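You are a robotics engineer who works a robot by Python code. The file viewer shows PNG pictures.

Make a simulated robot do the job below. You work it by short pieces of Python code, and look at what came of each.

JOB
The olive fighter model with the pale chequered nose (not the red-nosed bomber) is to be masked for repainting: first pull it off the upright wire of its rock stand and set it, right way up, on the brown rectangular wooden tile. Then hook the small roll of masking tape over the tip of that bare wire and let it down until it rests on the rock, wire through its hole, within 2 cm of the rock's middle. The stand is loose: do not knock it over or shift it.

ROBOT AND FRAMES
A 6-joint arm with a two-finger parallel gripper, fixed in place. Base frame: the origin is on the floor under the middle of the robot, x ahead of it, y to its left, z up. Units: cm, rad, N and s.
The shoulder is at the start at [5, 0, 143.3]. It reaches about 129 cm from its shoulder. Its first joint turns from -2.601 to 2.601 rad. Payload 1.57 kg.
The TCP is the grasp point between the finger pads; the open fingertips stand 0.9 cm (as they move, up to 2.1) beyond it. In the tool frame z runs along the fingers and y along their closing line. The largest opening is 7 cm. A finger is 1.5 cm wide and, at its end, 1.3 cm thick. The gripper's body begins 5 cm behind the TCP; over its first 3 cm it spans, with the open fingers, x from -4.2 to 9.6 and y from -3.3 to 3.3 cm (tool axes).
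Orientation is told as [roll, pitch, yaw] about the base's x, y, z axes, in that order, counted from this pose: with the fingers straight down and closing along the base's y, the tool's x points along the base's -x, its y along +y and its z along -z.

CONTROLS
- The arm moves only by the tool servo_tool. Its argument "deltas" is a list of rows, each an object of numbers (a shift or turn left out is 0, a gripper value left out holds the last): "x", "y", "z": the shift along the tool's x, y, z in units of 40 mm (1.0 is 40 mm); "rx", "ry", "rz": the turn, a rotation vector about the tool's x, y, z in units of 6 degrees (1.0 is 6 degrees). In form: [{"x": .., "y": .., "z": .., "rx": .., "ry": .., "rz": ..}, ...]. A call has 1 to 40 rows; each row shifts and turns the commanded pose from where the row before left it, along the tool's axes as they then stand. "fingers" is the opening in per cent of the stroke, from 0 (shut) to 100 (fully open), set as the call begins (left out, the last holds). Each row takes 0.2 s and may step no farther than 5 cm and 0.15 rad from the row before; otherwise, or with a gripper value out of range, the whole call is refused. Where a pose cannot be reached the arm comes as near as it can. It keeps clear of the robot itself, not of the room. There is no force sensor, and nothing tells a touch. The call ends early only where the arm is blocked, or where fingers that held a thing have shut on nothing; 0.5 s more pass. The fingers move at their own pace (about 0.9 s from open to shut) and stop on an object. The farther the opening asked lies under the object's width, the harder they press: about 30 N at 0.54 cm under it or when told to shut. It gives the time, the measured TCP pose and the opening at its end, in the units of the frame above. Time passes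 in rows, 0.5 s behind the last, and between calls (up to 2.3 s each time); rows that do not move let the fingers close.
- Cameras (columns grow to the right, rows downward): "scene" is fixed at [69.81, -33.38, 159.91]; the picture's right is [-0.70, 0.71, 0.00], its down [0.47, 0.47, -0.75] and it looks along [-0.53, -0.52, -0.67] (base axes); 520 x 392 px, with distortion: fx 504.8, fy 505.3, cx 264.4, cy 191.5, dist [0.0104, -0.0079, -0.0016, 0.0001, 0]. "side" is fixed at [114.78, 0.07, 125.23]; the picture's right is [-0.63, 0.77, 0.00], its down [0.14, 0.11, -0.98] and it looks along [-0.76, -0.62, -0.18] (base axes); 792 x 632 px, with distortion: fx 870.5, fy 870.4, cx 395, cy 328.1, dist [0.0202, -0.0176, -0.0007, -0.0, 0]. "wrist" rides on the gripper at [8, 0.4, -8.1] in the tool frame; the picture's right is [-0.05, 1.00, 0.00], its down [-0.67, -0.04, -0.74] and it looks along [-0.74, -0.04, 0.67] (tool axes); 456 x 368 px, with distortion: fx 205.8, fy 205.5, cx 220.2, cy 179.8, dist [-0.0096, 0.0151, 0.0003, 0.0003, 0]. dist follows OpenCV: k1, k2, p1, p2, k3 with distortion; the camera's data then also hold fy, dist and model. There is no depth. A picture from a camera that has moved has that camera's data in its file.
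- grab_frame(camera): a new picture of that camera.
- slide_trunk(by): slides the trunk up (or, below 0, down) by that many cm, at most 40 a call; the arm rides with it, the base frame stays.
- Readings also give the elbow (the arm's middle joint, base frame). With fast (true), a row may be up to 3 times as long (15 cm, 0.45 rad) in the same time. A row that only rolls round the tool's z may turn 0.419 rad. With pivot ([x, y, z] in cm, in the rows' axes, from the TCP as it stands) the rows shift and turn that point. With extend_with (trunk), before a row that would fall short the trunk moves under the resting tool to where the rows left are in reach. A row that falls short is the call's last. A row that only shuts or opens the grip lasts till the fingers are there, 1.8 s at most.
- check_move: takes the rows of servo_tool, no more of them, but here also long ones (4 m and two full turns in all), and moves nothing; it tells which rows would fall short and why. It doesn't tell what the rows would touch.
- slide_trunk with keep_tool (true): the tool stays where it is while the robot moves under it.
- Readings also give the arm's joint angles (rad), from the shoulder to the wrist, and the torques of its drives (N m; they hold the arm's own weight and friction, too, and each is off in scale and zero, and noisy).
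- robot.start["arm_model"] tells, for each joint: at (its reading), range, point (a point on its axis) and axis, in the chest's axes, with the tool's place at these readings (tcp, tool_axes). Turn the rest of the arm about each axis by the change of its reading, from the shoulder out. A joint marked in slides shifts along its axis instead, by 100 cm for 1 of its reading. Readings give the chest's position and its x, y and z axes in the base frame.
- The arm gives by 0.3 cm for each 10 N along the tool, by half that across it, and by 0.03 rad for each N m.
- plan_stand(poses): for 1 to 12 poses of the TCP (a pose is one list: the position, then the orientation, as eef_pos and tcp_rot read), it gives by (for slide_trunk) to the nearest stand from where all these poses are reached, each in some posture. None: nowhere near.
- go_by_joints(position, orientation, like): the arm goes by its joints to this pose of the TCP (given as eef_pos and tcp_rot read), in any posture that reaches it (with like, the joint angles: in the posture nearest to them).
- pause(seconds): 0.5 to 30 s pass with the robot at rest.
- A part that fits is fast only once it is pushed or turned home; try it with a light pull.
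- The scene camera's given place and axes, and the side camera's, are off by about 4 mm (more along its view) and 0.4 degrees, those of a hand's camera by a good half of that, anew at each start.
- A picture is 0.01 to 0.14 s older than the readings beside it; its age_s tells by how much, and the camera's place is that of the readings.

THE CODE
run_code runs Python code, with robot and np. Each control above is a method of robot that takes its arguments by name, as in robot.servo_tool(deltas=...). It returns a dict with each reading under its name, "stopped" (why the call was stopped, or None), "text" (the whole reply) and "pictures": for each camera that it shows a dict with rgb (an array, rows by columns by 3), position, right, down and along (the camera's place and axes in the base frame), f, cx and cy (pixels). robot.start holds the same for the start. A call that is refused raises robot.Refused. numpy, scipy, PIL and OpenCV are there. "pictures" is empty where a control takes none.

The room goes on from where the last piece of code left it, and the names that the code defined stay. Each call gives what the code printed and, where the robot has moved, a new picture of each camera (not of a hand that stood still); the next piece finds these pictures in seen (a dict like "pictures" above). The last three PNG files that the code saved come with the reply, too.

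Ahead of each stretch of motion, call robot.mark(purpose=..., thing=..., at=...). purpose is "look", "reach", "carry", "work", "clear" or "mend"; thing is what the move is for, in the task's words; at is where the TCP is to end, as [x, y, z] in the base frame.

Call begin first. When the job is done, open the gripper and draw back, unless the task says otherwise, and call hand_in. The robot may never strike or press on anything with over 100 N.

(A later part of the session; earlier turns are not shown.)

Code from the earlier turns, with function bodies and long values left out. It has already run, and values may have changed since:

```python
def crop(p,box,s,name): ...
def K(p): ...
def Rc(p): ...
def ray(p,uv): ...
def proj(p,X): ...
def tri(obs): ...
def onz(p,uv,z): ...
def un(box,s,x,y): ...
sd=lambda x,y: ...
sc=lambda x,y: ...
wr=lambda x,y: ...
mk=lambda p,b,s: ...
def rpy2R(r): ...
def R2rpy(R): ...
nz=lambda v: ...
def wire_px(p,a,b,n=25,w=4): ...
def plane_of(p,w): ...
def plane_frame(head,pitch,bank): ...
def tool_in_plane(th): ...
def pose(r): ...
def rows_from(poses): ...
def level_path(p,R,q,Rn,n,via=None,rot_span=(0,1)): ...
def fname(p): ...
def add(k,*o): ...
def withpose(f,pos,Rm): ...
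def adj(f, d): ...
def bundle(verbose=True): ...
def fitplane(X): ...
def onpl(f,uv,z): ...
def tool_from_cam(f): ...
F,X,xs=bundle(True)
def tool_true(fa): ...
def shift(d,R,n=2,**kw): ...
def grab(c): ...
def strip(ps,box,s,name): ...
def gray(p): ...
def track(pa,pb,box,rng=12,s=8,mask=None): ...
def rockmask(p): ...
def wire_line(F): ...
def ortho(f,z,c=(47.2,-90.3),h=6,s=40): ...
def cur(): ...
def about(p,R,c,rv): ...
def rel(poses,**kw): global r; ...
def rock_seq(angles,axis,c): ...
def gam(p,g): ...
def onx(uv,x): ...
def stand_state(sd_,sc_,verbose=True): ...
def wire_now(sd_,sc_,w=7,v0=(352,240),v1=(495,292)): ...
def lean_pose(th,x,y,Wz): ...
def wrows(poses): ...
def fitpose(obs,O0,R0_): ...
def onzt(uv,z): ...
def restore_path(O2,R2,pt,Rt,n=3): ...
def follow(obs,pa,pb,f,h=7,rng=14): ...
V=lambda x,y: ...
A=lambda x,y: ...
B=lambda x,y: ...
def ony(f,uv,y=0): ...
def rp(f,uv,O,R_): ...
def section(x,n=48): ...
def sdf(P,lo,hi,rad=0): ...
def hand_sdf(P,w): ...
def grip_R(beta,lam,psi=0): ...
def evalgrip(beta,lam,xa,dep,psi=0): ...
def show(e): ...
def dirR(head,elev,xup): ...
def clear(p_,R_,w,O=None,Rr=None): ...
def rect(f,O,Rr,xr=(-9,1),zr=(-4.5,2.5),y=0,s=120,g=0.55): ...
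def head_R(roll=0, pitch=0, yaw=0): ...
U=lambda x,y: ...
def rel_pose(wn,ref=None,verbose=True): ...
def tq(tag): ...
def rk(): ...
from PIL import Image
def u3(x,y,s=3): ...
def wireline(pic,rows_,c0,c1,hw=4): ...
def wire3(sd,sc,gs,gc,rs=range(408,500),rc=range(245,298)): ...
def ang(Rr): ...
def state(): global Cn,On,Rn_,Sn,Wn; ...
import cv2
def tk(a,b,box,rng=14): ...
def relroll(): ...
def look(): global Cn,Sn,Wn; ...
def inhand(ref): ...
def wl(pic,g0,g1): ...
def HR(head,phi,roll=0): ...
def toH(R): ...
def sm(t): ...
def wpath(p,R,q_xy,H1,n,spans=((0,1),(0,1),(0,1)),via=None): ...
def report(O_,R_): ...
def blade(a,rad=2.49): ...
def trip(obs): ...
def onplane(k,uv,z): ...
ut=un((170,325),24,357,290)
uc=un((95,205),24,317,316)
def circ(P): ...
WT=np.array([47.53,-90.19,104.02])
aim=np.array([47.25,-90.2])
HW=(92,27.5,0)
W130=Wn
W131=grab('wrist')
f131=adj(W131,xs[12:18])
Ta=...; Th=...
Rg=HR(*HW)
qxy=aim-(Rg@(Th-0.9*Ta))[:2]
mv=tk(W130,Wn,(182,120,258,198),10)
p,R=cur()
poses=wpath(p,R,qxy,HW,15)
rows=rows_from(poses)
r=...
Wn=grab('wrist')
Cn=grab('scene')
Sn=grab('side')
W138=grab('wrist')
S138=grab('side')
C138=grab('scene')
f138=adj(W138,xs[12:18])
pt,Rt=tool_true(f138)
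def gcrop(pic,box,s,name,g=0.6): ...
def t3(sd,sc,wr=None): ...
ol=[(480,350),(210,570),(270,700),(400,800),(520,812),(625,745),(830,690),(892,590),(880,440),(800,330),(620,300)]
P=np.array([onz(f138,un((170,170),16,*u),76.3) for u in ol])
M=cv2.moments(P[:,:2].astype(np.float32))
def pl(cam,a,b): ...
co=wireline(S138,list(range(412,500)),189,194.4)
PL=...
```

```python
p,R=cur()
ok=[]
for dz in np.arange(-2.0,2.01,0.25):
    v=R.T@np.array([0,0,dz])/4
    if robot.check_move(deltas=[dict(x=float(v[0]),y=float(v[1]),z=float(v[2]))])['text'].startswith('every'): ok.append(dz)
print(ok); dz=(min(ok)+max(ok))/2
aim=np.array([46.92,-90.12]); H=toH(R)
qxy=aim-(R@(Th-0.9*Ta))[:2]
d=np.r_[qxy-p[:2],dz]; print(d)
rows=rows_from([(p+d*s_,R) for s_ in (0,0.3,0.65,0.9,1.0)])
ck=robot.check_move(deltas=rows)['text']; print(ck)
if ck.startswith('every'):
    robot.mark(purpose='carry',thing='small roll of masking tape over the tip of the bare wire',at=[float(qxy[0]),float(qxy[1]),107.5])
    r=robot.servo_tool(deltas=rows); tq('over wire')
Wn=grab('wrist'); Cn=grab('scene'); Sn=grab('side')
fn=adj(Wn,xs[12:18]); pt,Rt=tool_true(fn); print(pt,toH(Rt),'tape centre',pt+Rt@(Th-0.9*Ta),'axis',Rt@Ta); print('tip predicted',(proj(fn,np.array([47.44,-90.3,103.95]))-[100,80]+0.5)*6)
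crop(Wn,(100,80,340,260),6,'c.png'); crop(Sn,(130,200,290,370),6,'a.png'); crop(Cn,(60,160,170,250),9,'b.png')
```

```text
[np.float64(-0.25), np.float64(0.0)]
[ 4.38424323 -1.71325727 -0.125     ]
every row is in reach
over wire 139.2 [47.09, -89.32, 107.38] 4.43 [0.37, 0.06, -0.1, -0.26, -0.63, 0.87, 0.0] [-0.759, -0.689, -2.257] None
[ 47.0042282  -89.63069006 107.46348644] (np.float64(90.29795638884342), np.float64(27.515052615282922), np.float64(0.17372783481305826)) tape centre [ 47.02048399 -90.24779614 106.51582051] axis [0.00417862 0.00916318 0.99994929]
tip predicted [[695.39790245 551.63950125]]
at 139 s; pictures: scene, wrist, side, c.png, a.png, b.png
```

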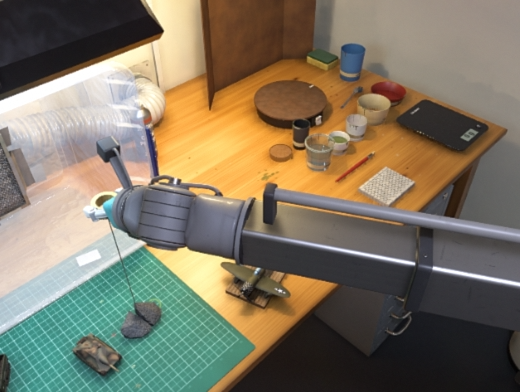

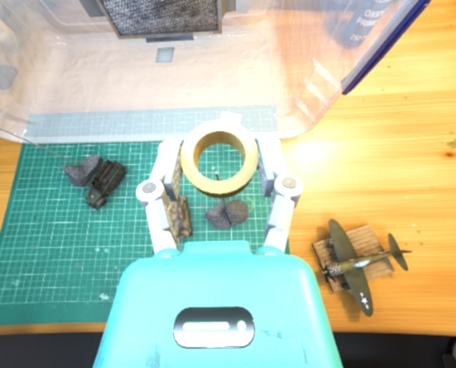

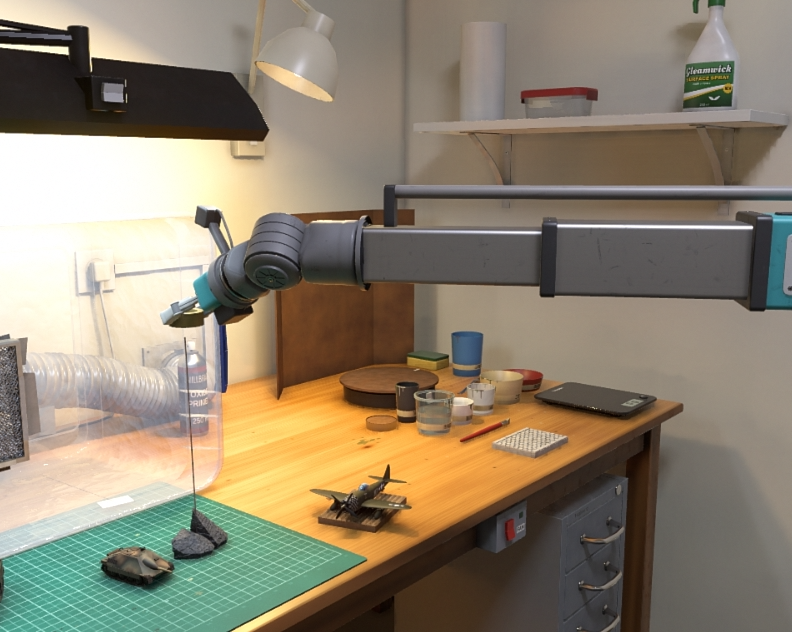

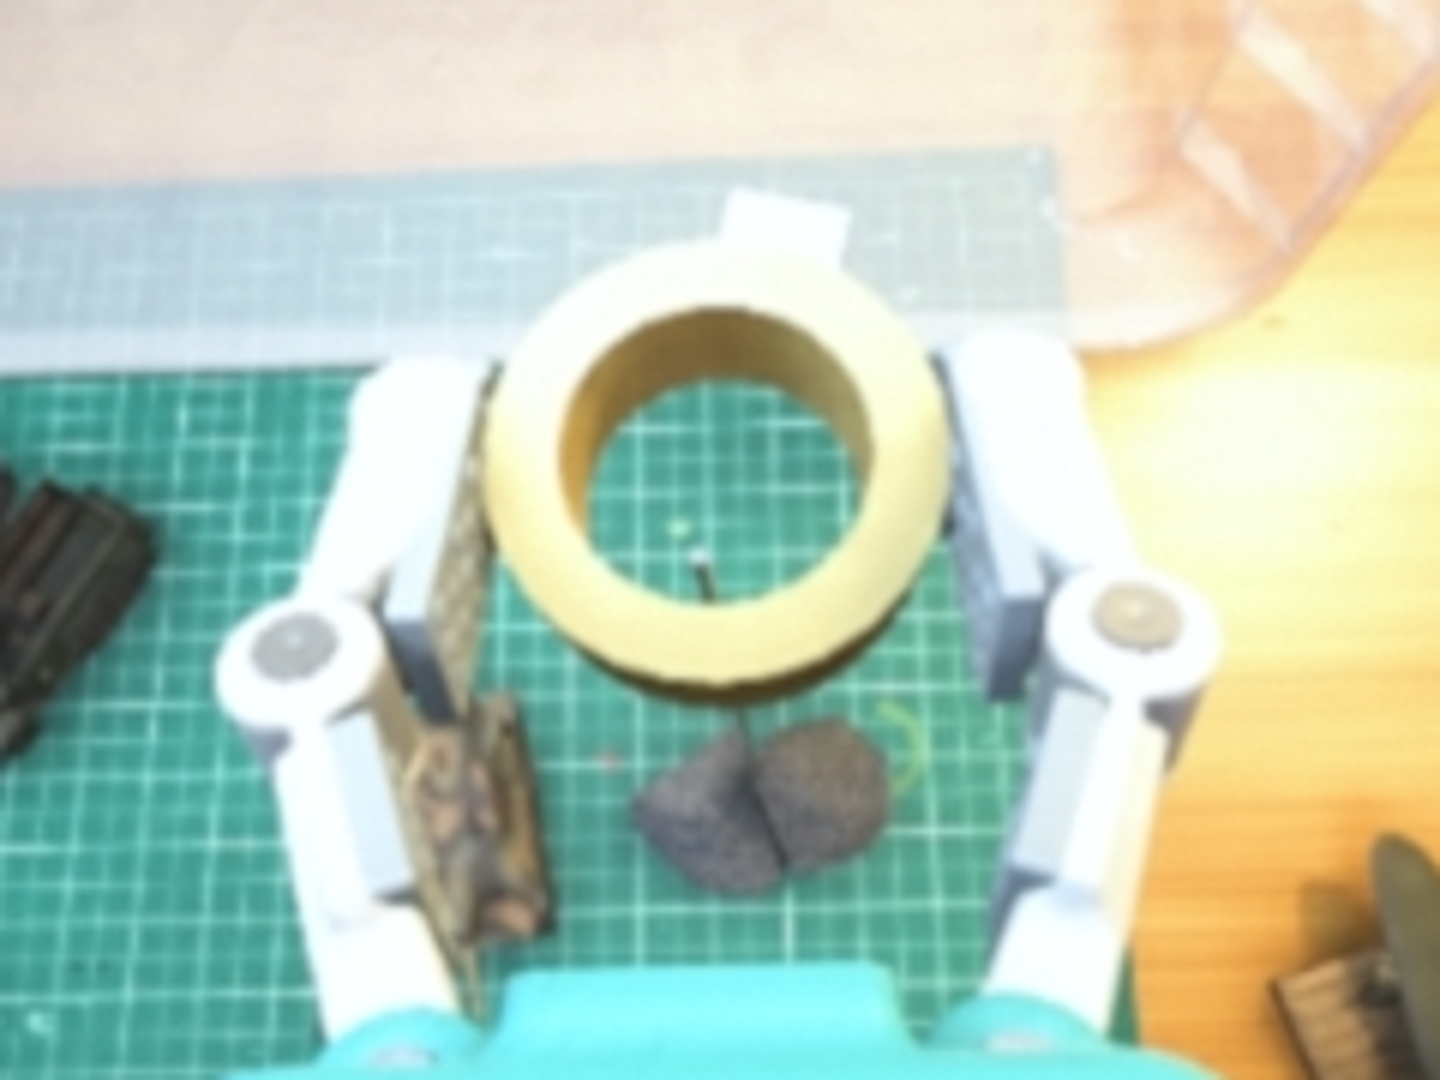

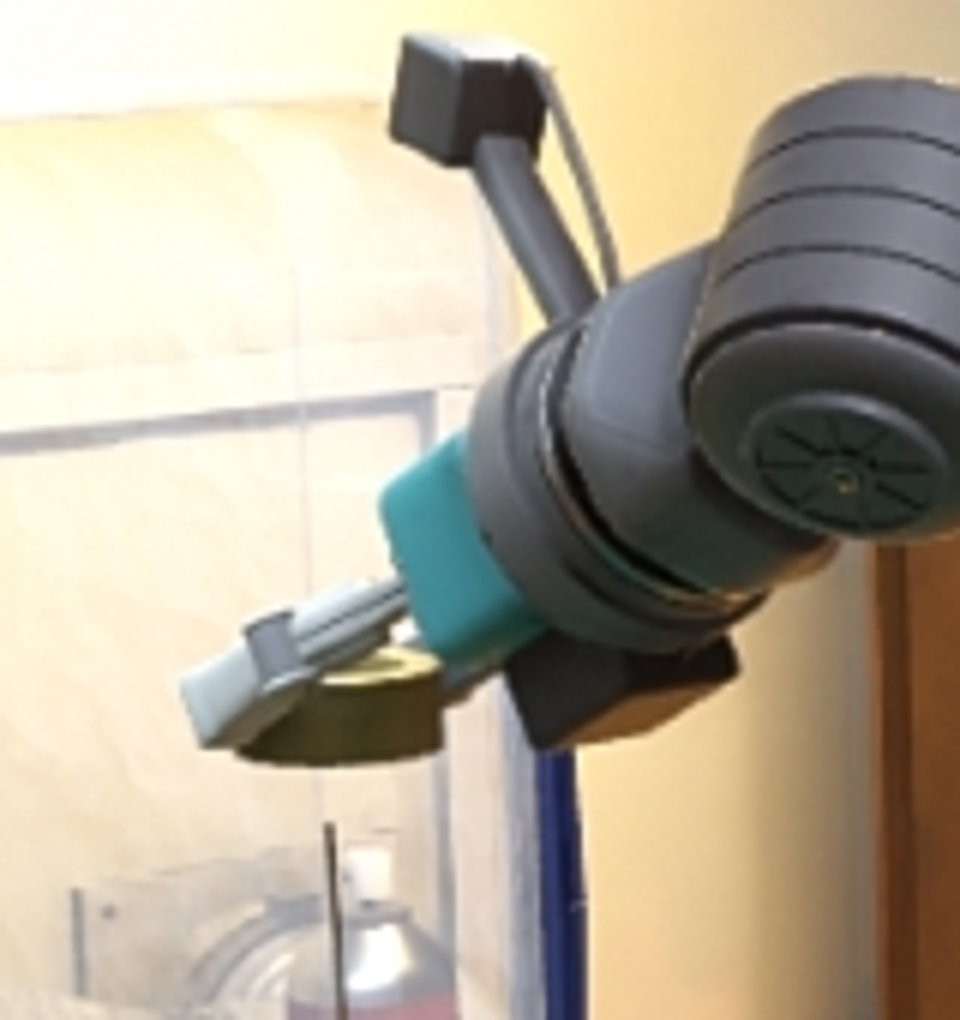

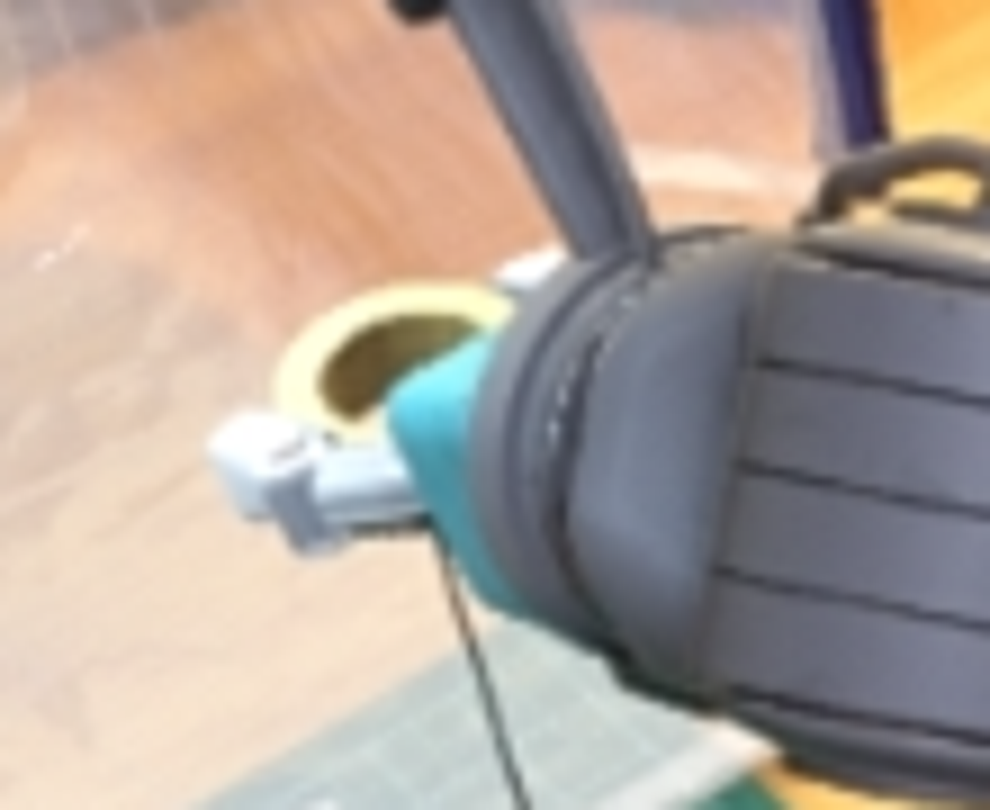

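```python
W139=grab('wrist'); S139=grab('side'); C139=grab('scene')
robot.mark(purpose='carry',thing='small roll of masking tape down the wire onto the rock',at=[46.9,-89.45,81.0])
r=robot.slide_trunk(by=-8); tq('down')
Sn=grab('side'); Wb_=grab('wrist'); m1=tk(S139,Sn,(179,333,190,346),8); m2=np.array(track(S139,Sn,(172,507,230,560),rng=8)); print('tip',m1,'rock',m2)
if np.abs(m1).max()<1 and np.abs(m2).max()<0.7:
    r=robot.slide_trunk(by=-16.6); tq('down')
Wn=grab('wrist'); Cn=grab('scene'); Sn=grab('side'); print('tip',tk(S139,Sn,(179,333,190,346),8)); print(r['joint torques'])
fn=adj(Wn,xs[12:18]); pt,Rt=tool_true(fn); print(pt,toH(Rt),'tape bottom centre',pt+Rt@(Th-1.85*Ta))
print('peak predicted',(proj(fn,np.array([46.94,-90.68,80.54]))-[100,80]+0.5)*6)
crop(Wn,(100,80,340,260),6,'c.png'); crop(Sn,(140,450,270,570),9,'a.png'); crop(Cn,(90,260,190,350),10,'b.png')
```

```text
down 140.7 [47.11, -89.44, 99.49] 4.43 [-0.04, 0.02, 0.15, 0.25, -0.51, 0.72, -0.03] [-0.756, -0.691, -2.258] None
tip [0. 0.] rock [0. 0.]
down 143.0 [47.09, -89.41, 82.88] 4.43 [-0.08, 0.07, 0.17, 0.24, -0.51, 0.73, -0.05] [-0.757, -0.691, -2.258] None
tip [0.    0.125]
[-0.08, 0.07, 0.17, 0.24, -0.51, 0.73, -0.05]
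[ 47.05496636 -89.5900834   82.91291293] (np.float64(90.28639873114734), np.float64(27.676068444763185), np.float64(0.3061172567255111)) tape bottom centre [ 47.06387888 -90.21056991  81.01352864]
peak predicted [[736.95120089 484.58014343]]
at 143 s; pictures: scene, wrist, side, c.png, a.png, b.png
```

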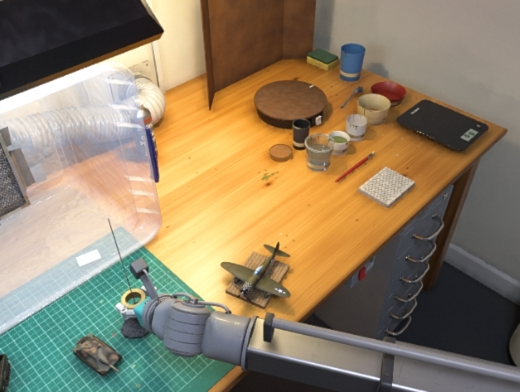

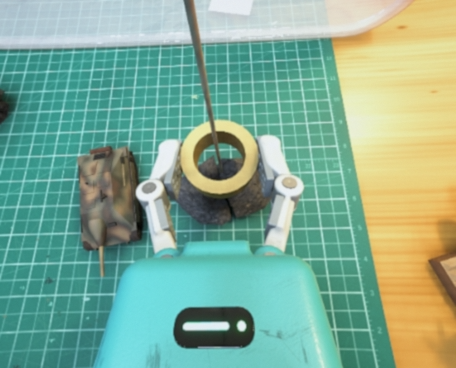

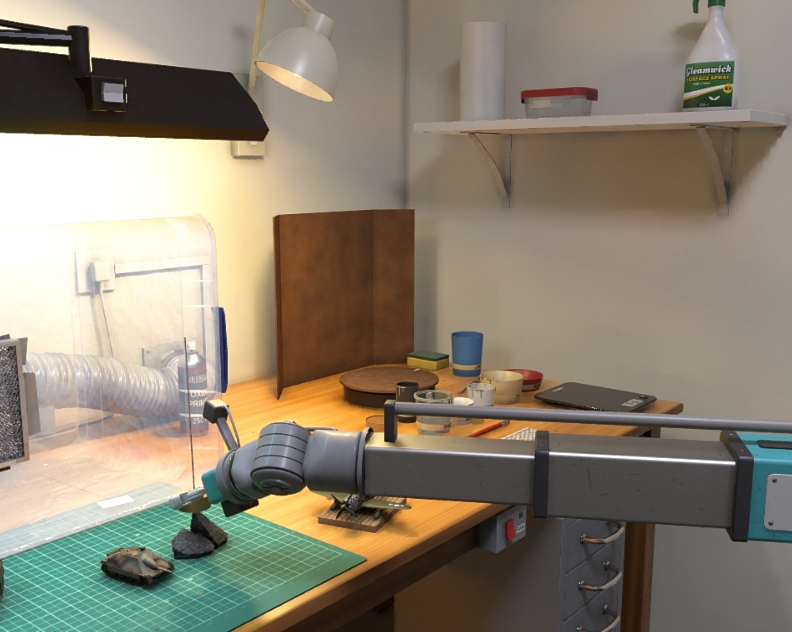

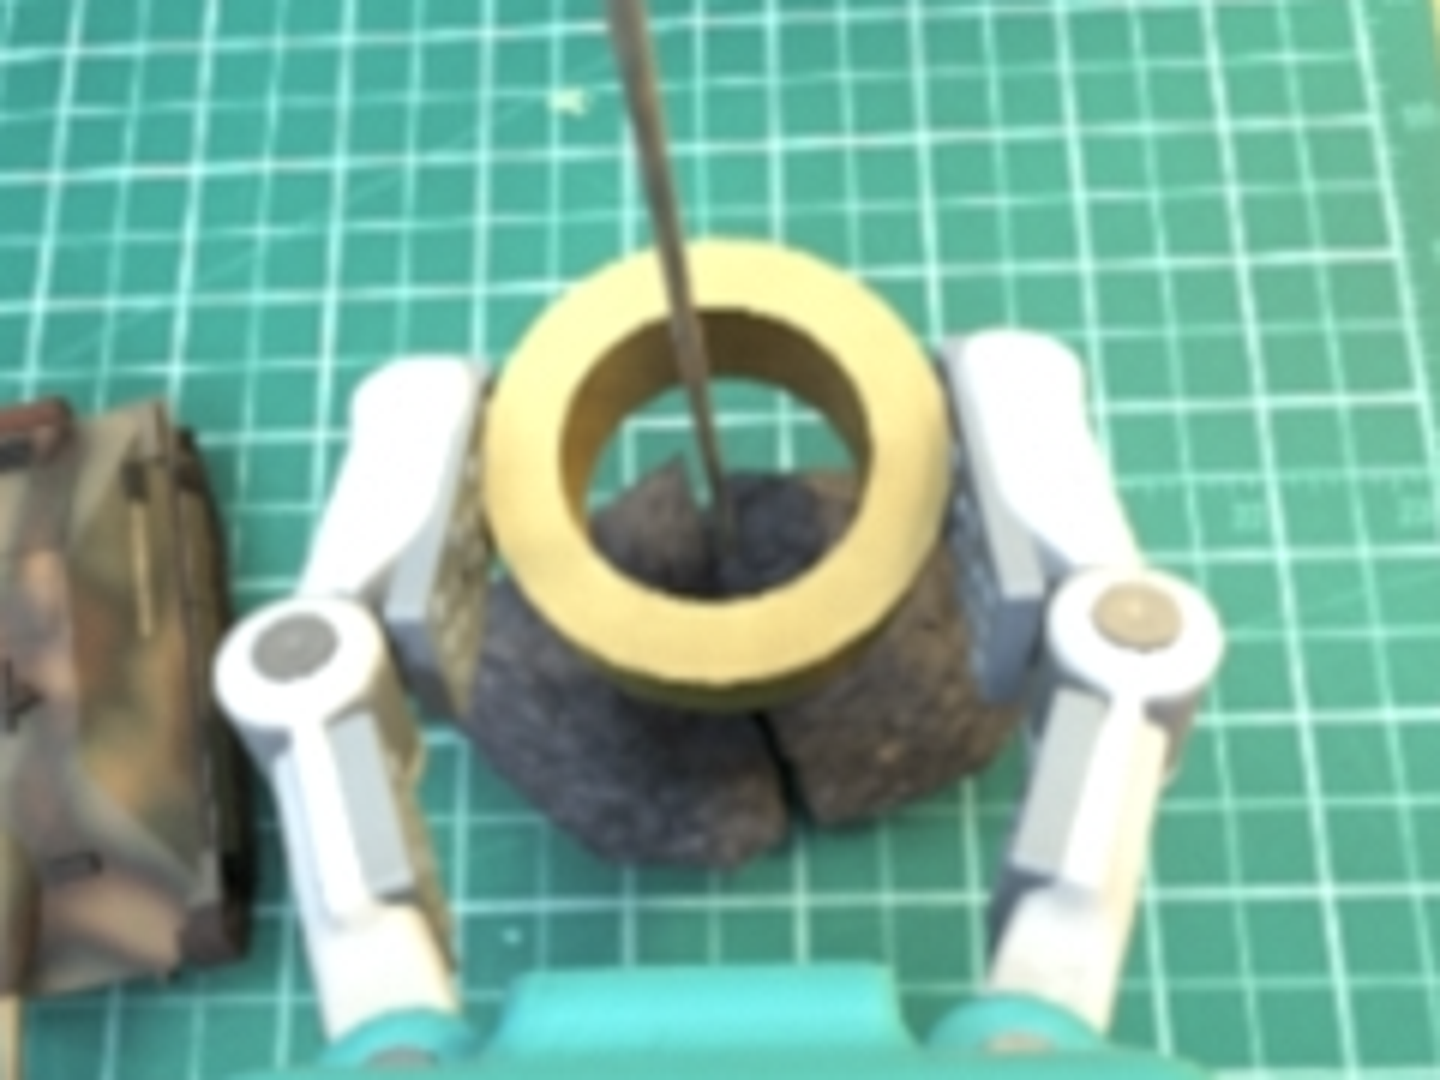

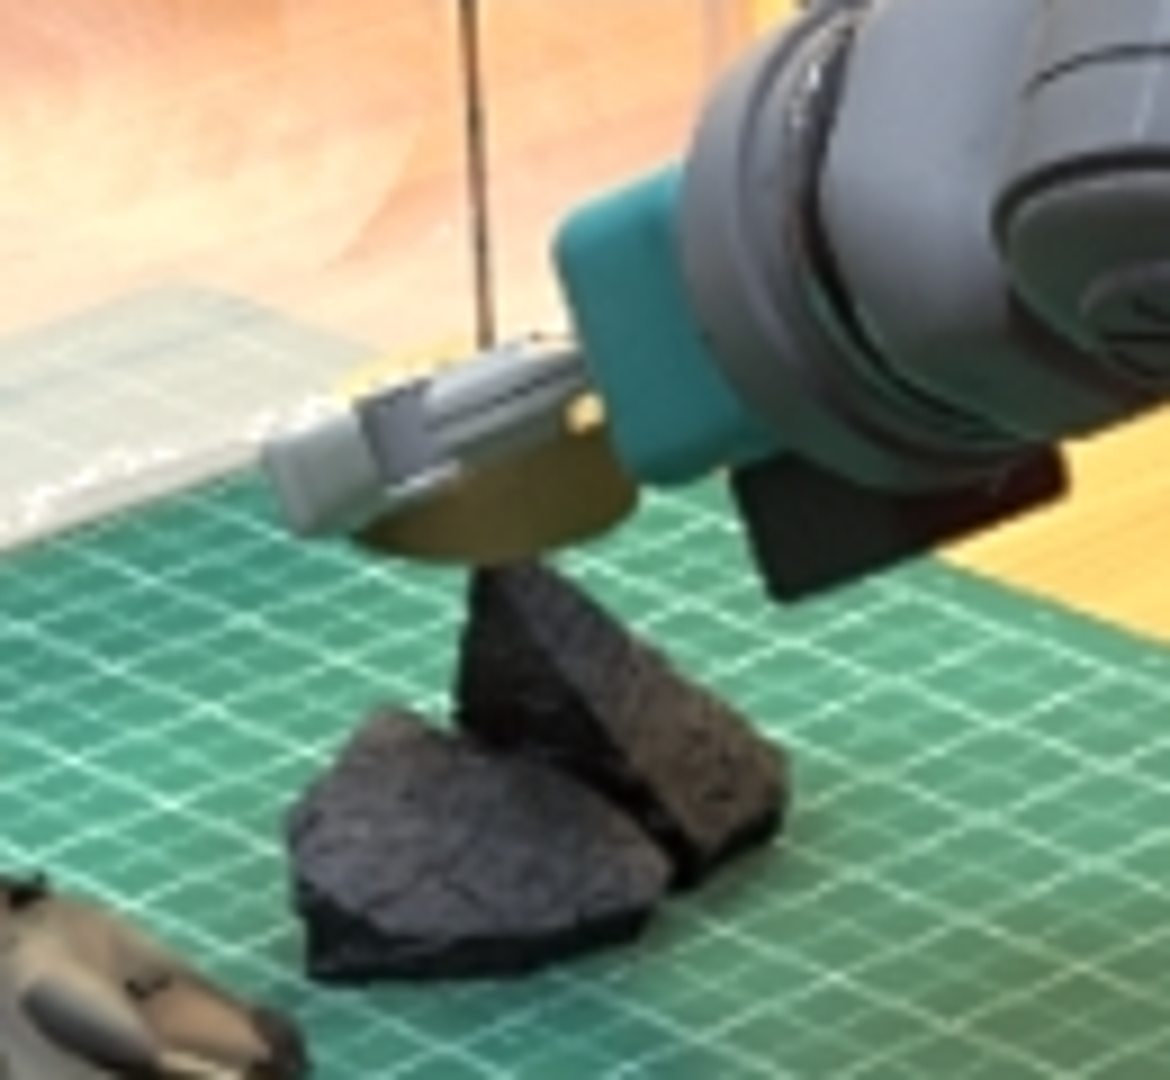

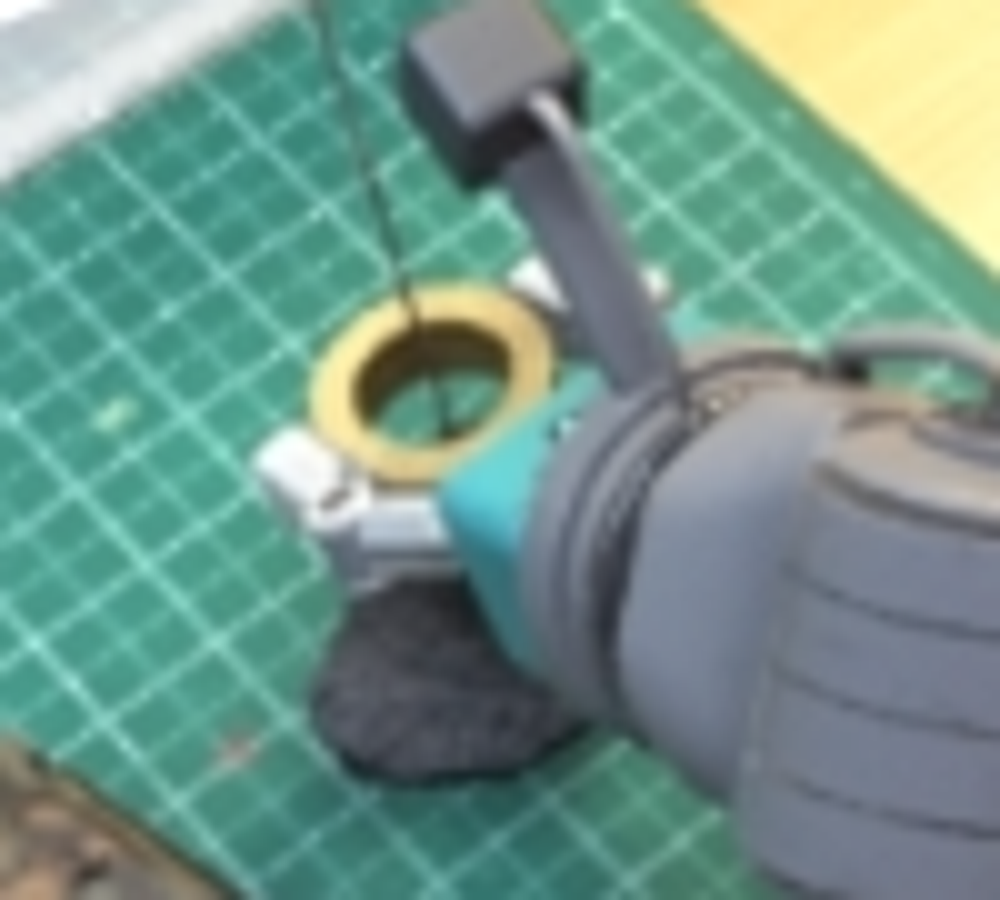

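```python
p,R=cur(); print(p,R)
S=grab('side');C=grab('scene');W=grab('wrist')
crop(W,(100,80,340,260),5,'w.png');crop(S,(140,450,270,570),8,'s.png');crop(C,(90,260,190,350),10,'c.png')
```

```text
[ 47.07248318 -89.5000417   82.89645646] [[ 0.00665422 -0.99996717  0.00462397]
 [-0.46344243 -0.00718137 -0.88609793]
 [ 0.88610204  0.00375335 -0.463475  ]]
at 143 s; pictures: w.png, s.png, c.png
```

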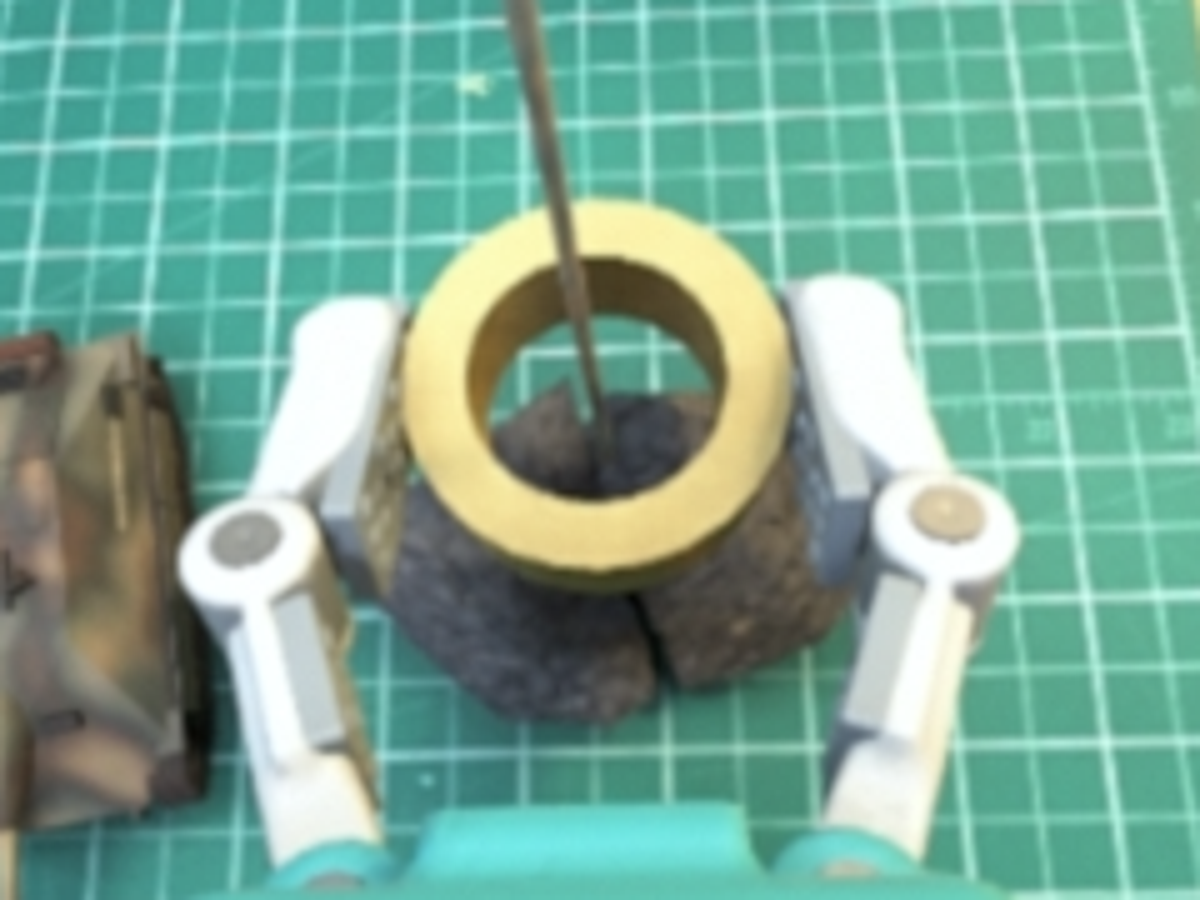

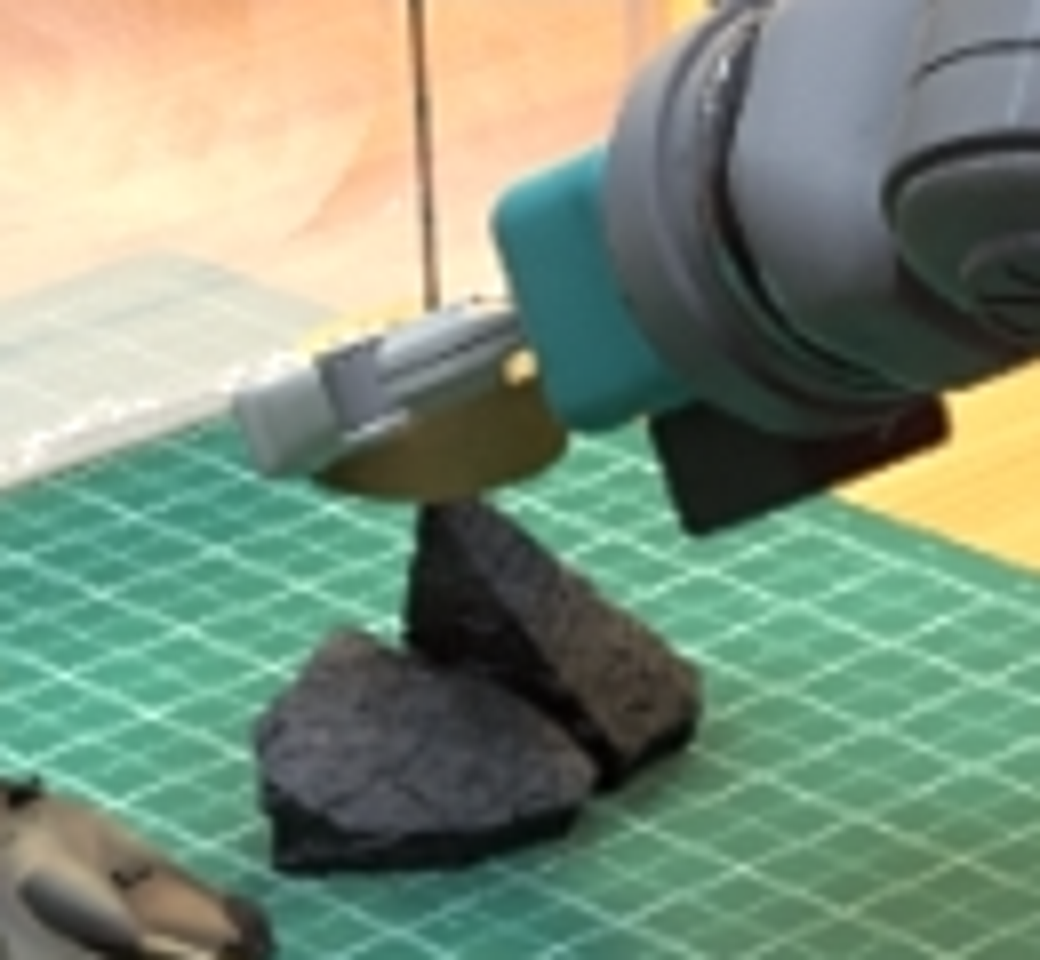

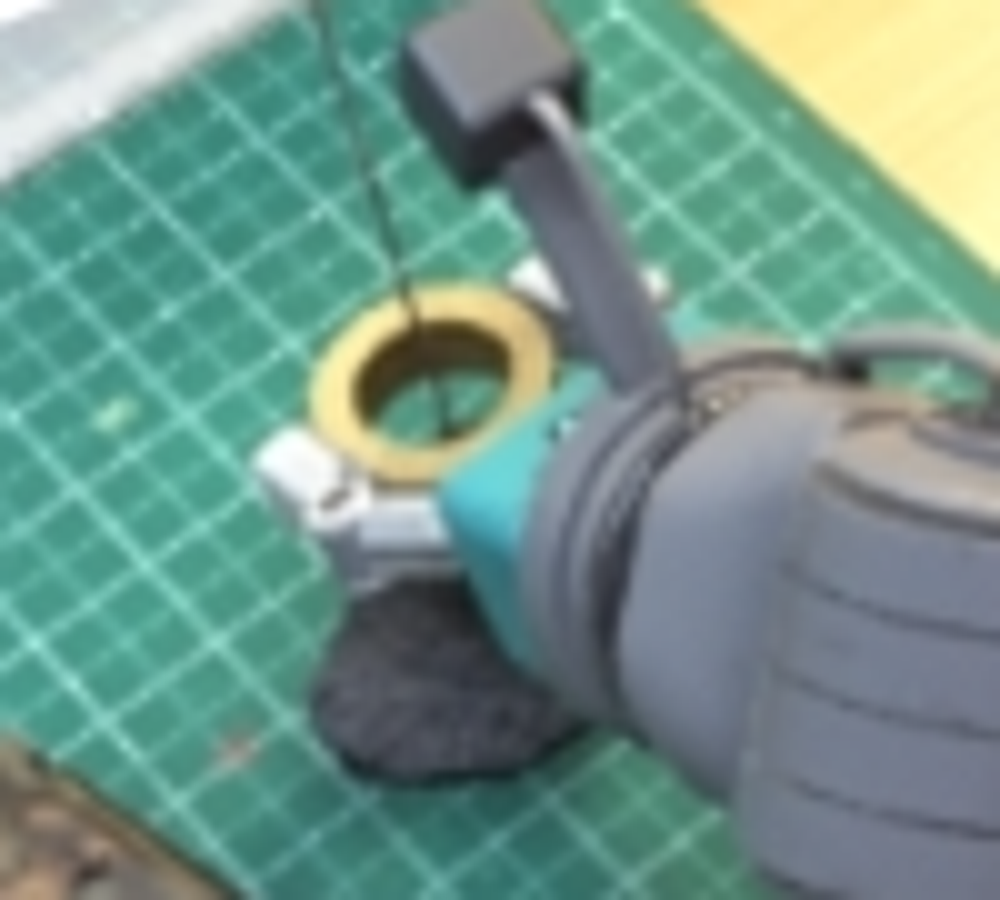

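```python
robot.mark(purpose='carry',thing='small roll of masking tape',at=[46.7,-89.4,81.0])
p,R=cur()
d=R.T@np.array([-0.4,0.12,0])/4
r=robot.servo_tool(deltas=[dict(x=d[0],y=d[1],z=d[2])]); tq('shift')
r=robot.slide_trunk(by=-1.2); tq('down')
S=grab('side');C=grab('scene');W=grab('wrist')
print(tk(S139,S,(179,333,190,346),8)); rk()
crop(W,(100,80,340,260),5,'w.png');crop(S,(140,450,270,570),8,'s.png');crop(C,(90,260,190,350),10,'c.png')
```

```text
shift 143.6 [46.71, -89.22, 82.93] 4.43 [-0.32, 0.06, 0.55, 0.47, -0.62, 0.7, 0.05] [-0.752, -0.689, -2.264] None
down 144.3 [46.67, -89.2, 81.57] 4.43 [0.21, 0.04, 0.23, 0.12, -0.55, 0.79, -0.02] [-0.754, -0.688, -2.262] None
[0.    0.125]
   rock px [3.25  1.875]
at 144 s; pictures: scene, wrist, side, w.png, s.png, c.png
```

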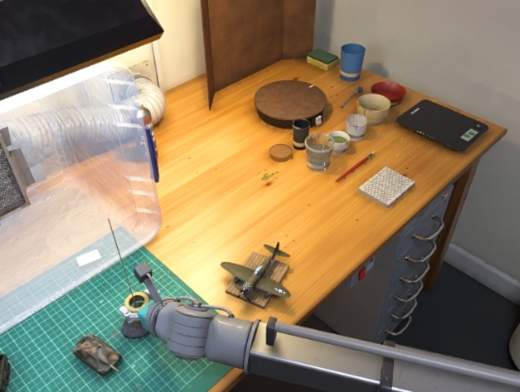

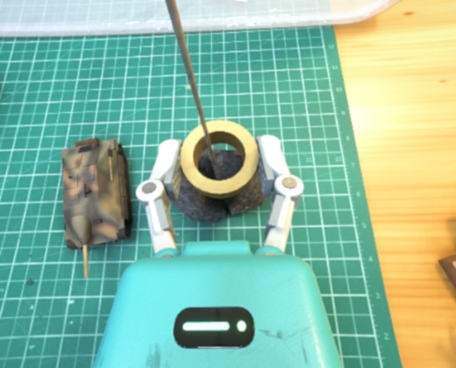

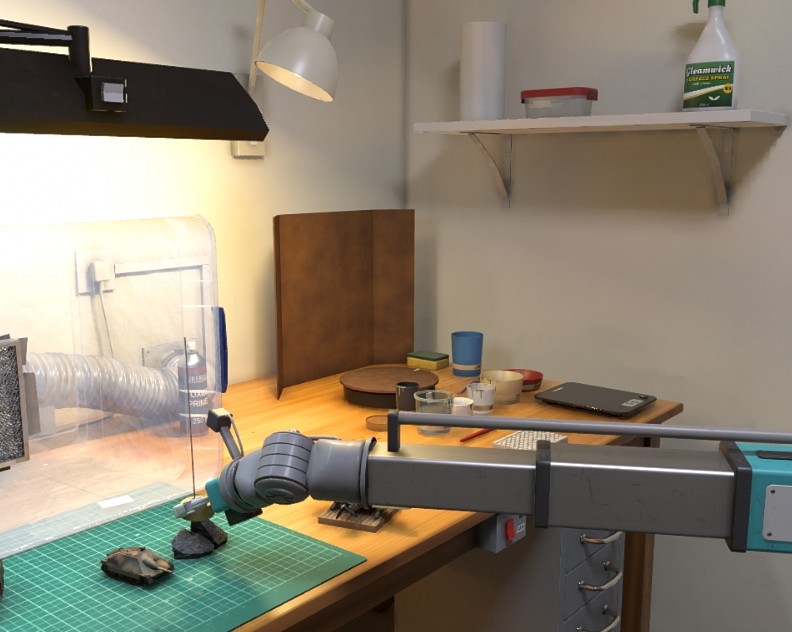

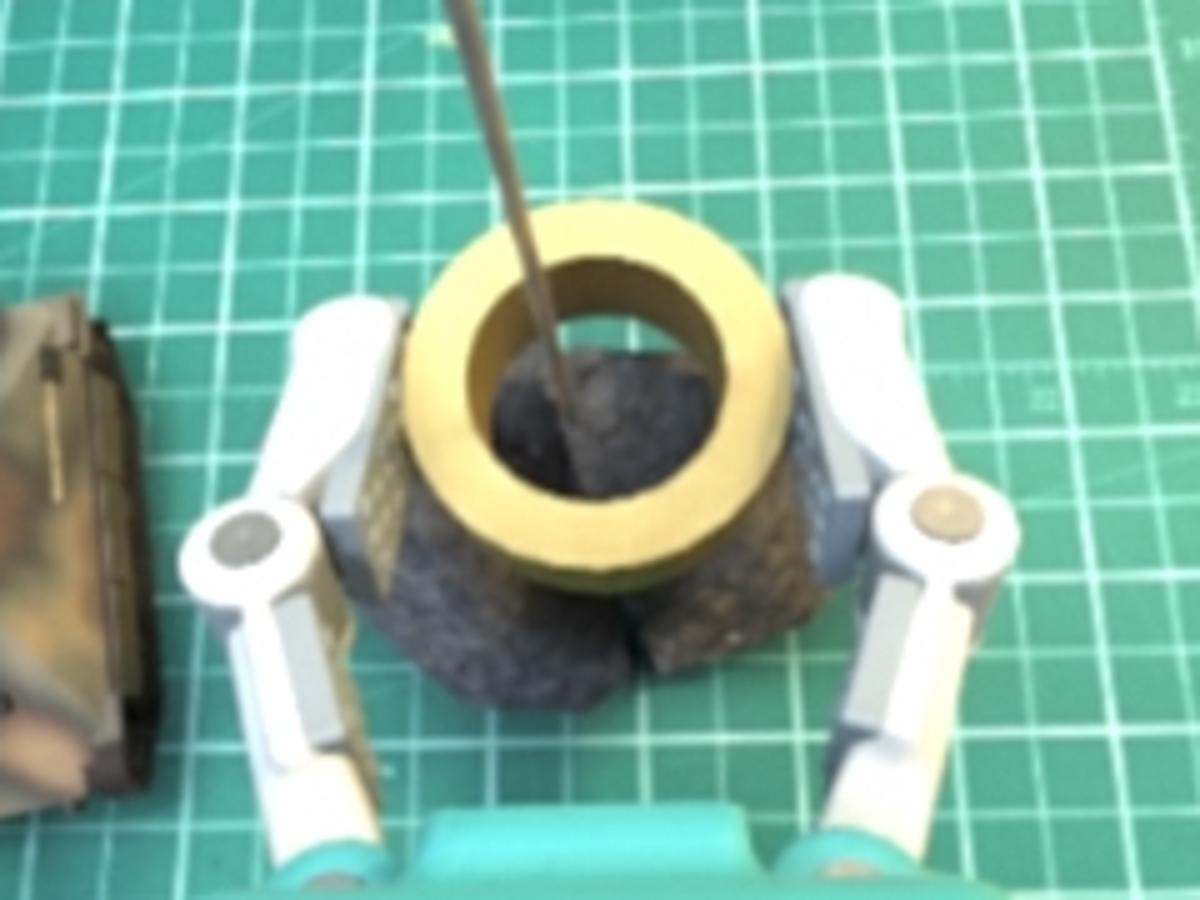

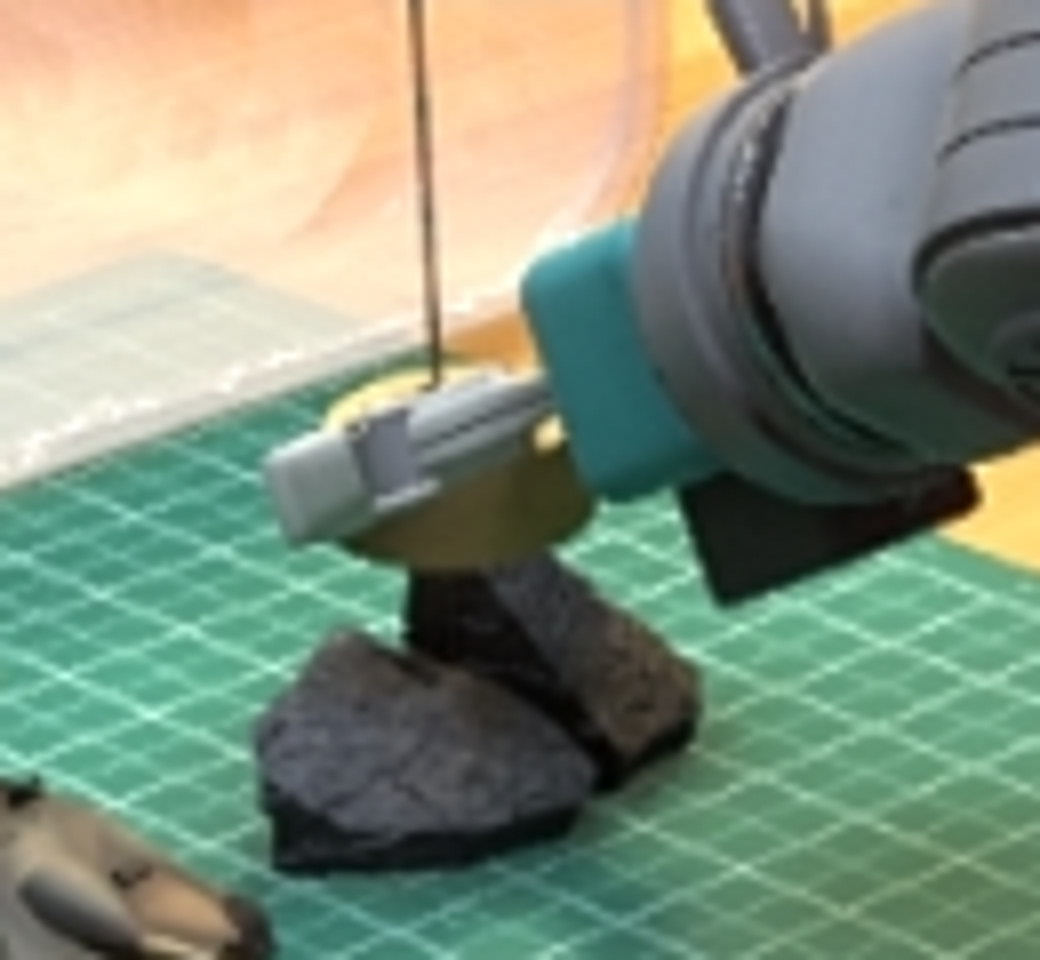

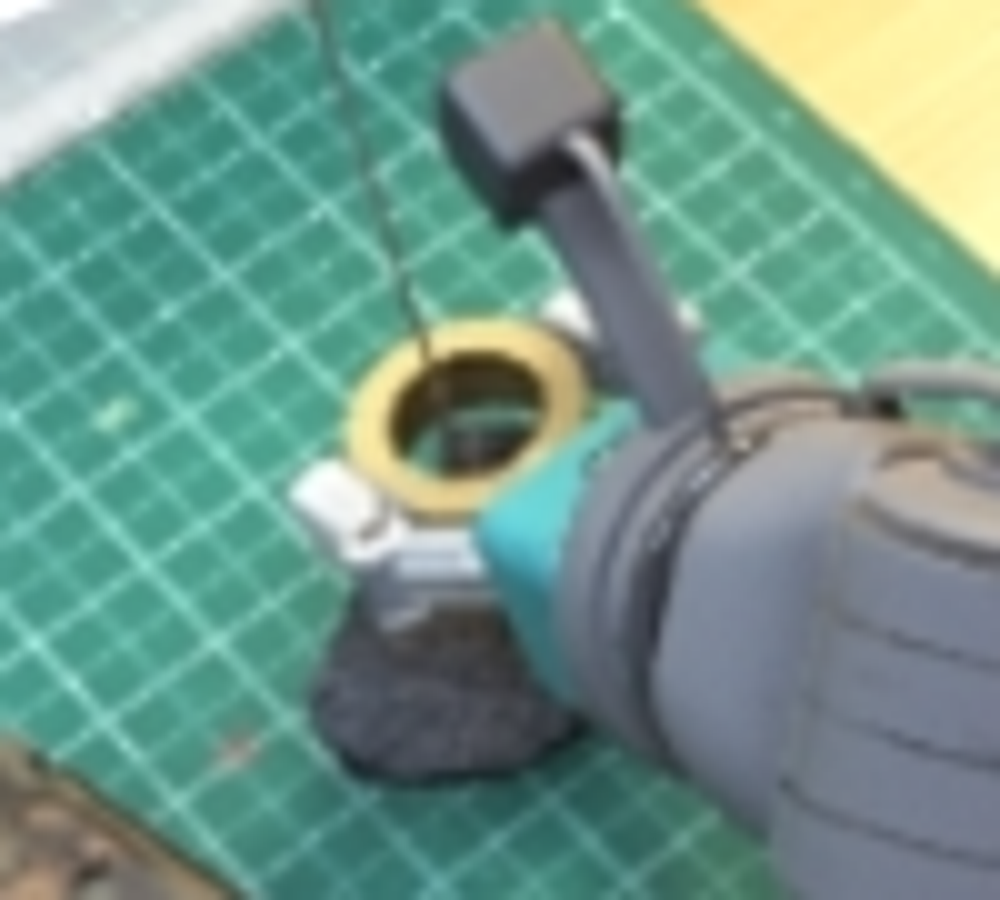

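```python
S144,C144,W144=S,C,W
def chk():
    global S,C,W
    S=grab('side');C=grab('scene');W=grab('wrist')
    tip=tk(S139,S,(179,333,190,346),8)
    tp=tk(W144,W,(185,116,255,140),6)
    print('tip',tip,'tape in hand',tp)
    return tip,tp
r=robot.slide_trunk(by=-0.3); tq('down')
chk()
crop(W,(100,80,340,260),5,'w.png');crop(S,(140,450,270,570),8,'s.png');crop(C,(90,260,190,350),10,'c.png')
```

```text
down 144.8 [46.7, -89.17, 81.38] 4.43 [-0.14, 0.07, 0.02, -0.22, -0.69, 0.88, 0.04] [-0.754, -0.689, -2.262] None
tip [0.    0.125] tape in hand [-0.125 -0.25 ]
at 145 s; pictures: scene, wrist, side, w.png, s.png, c.png
```

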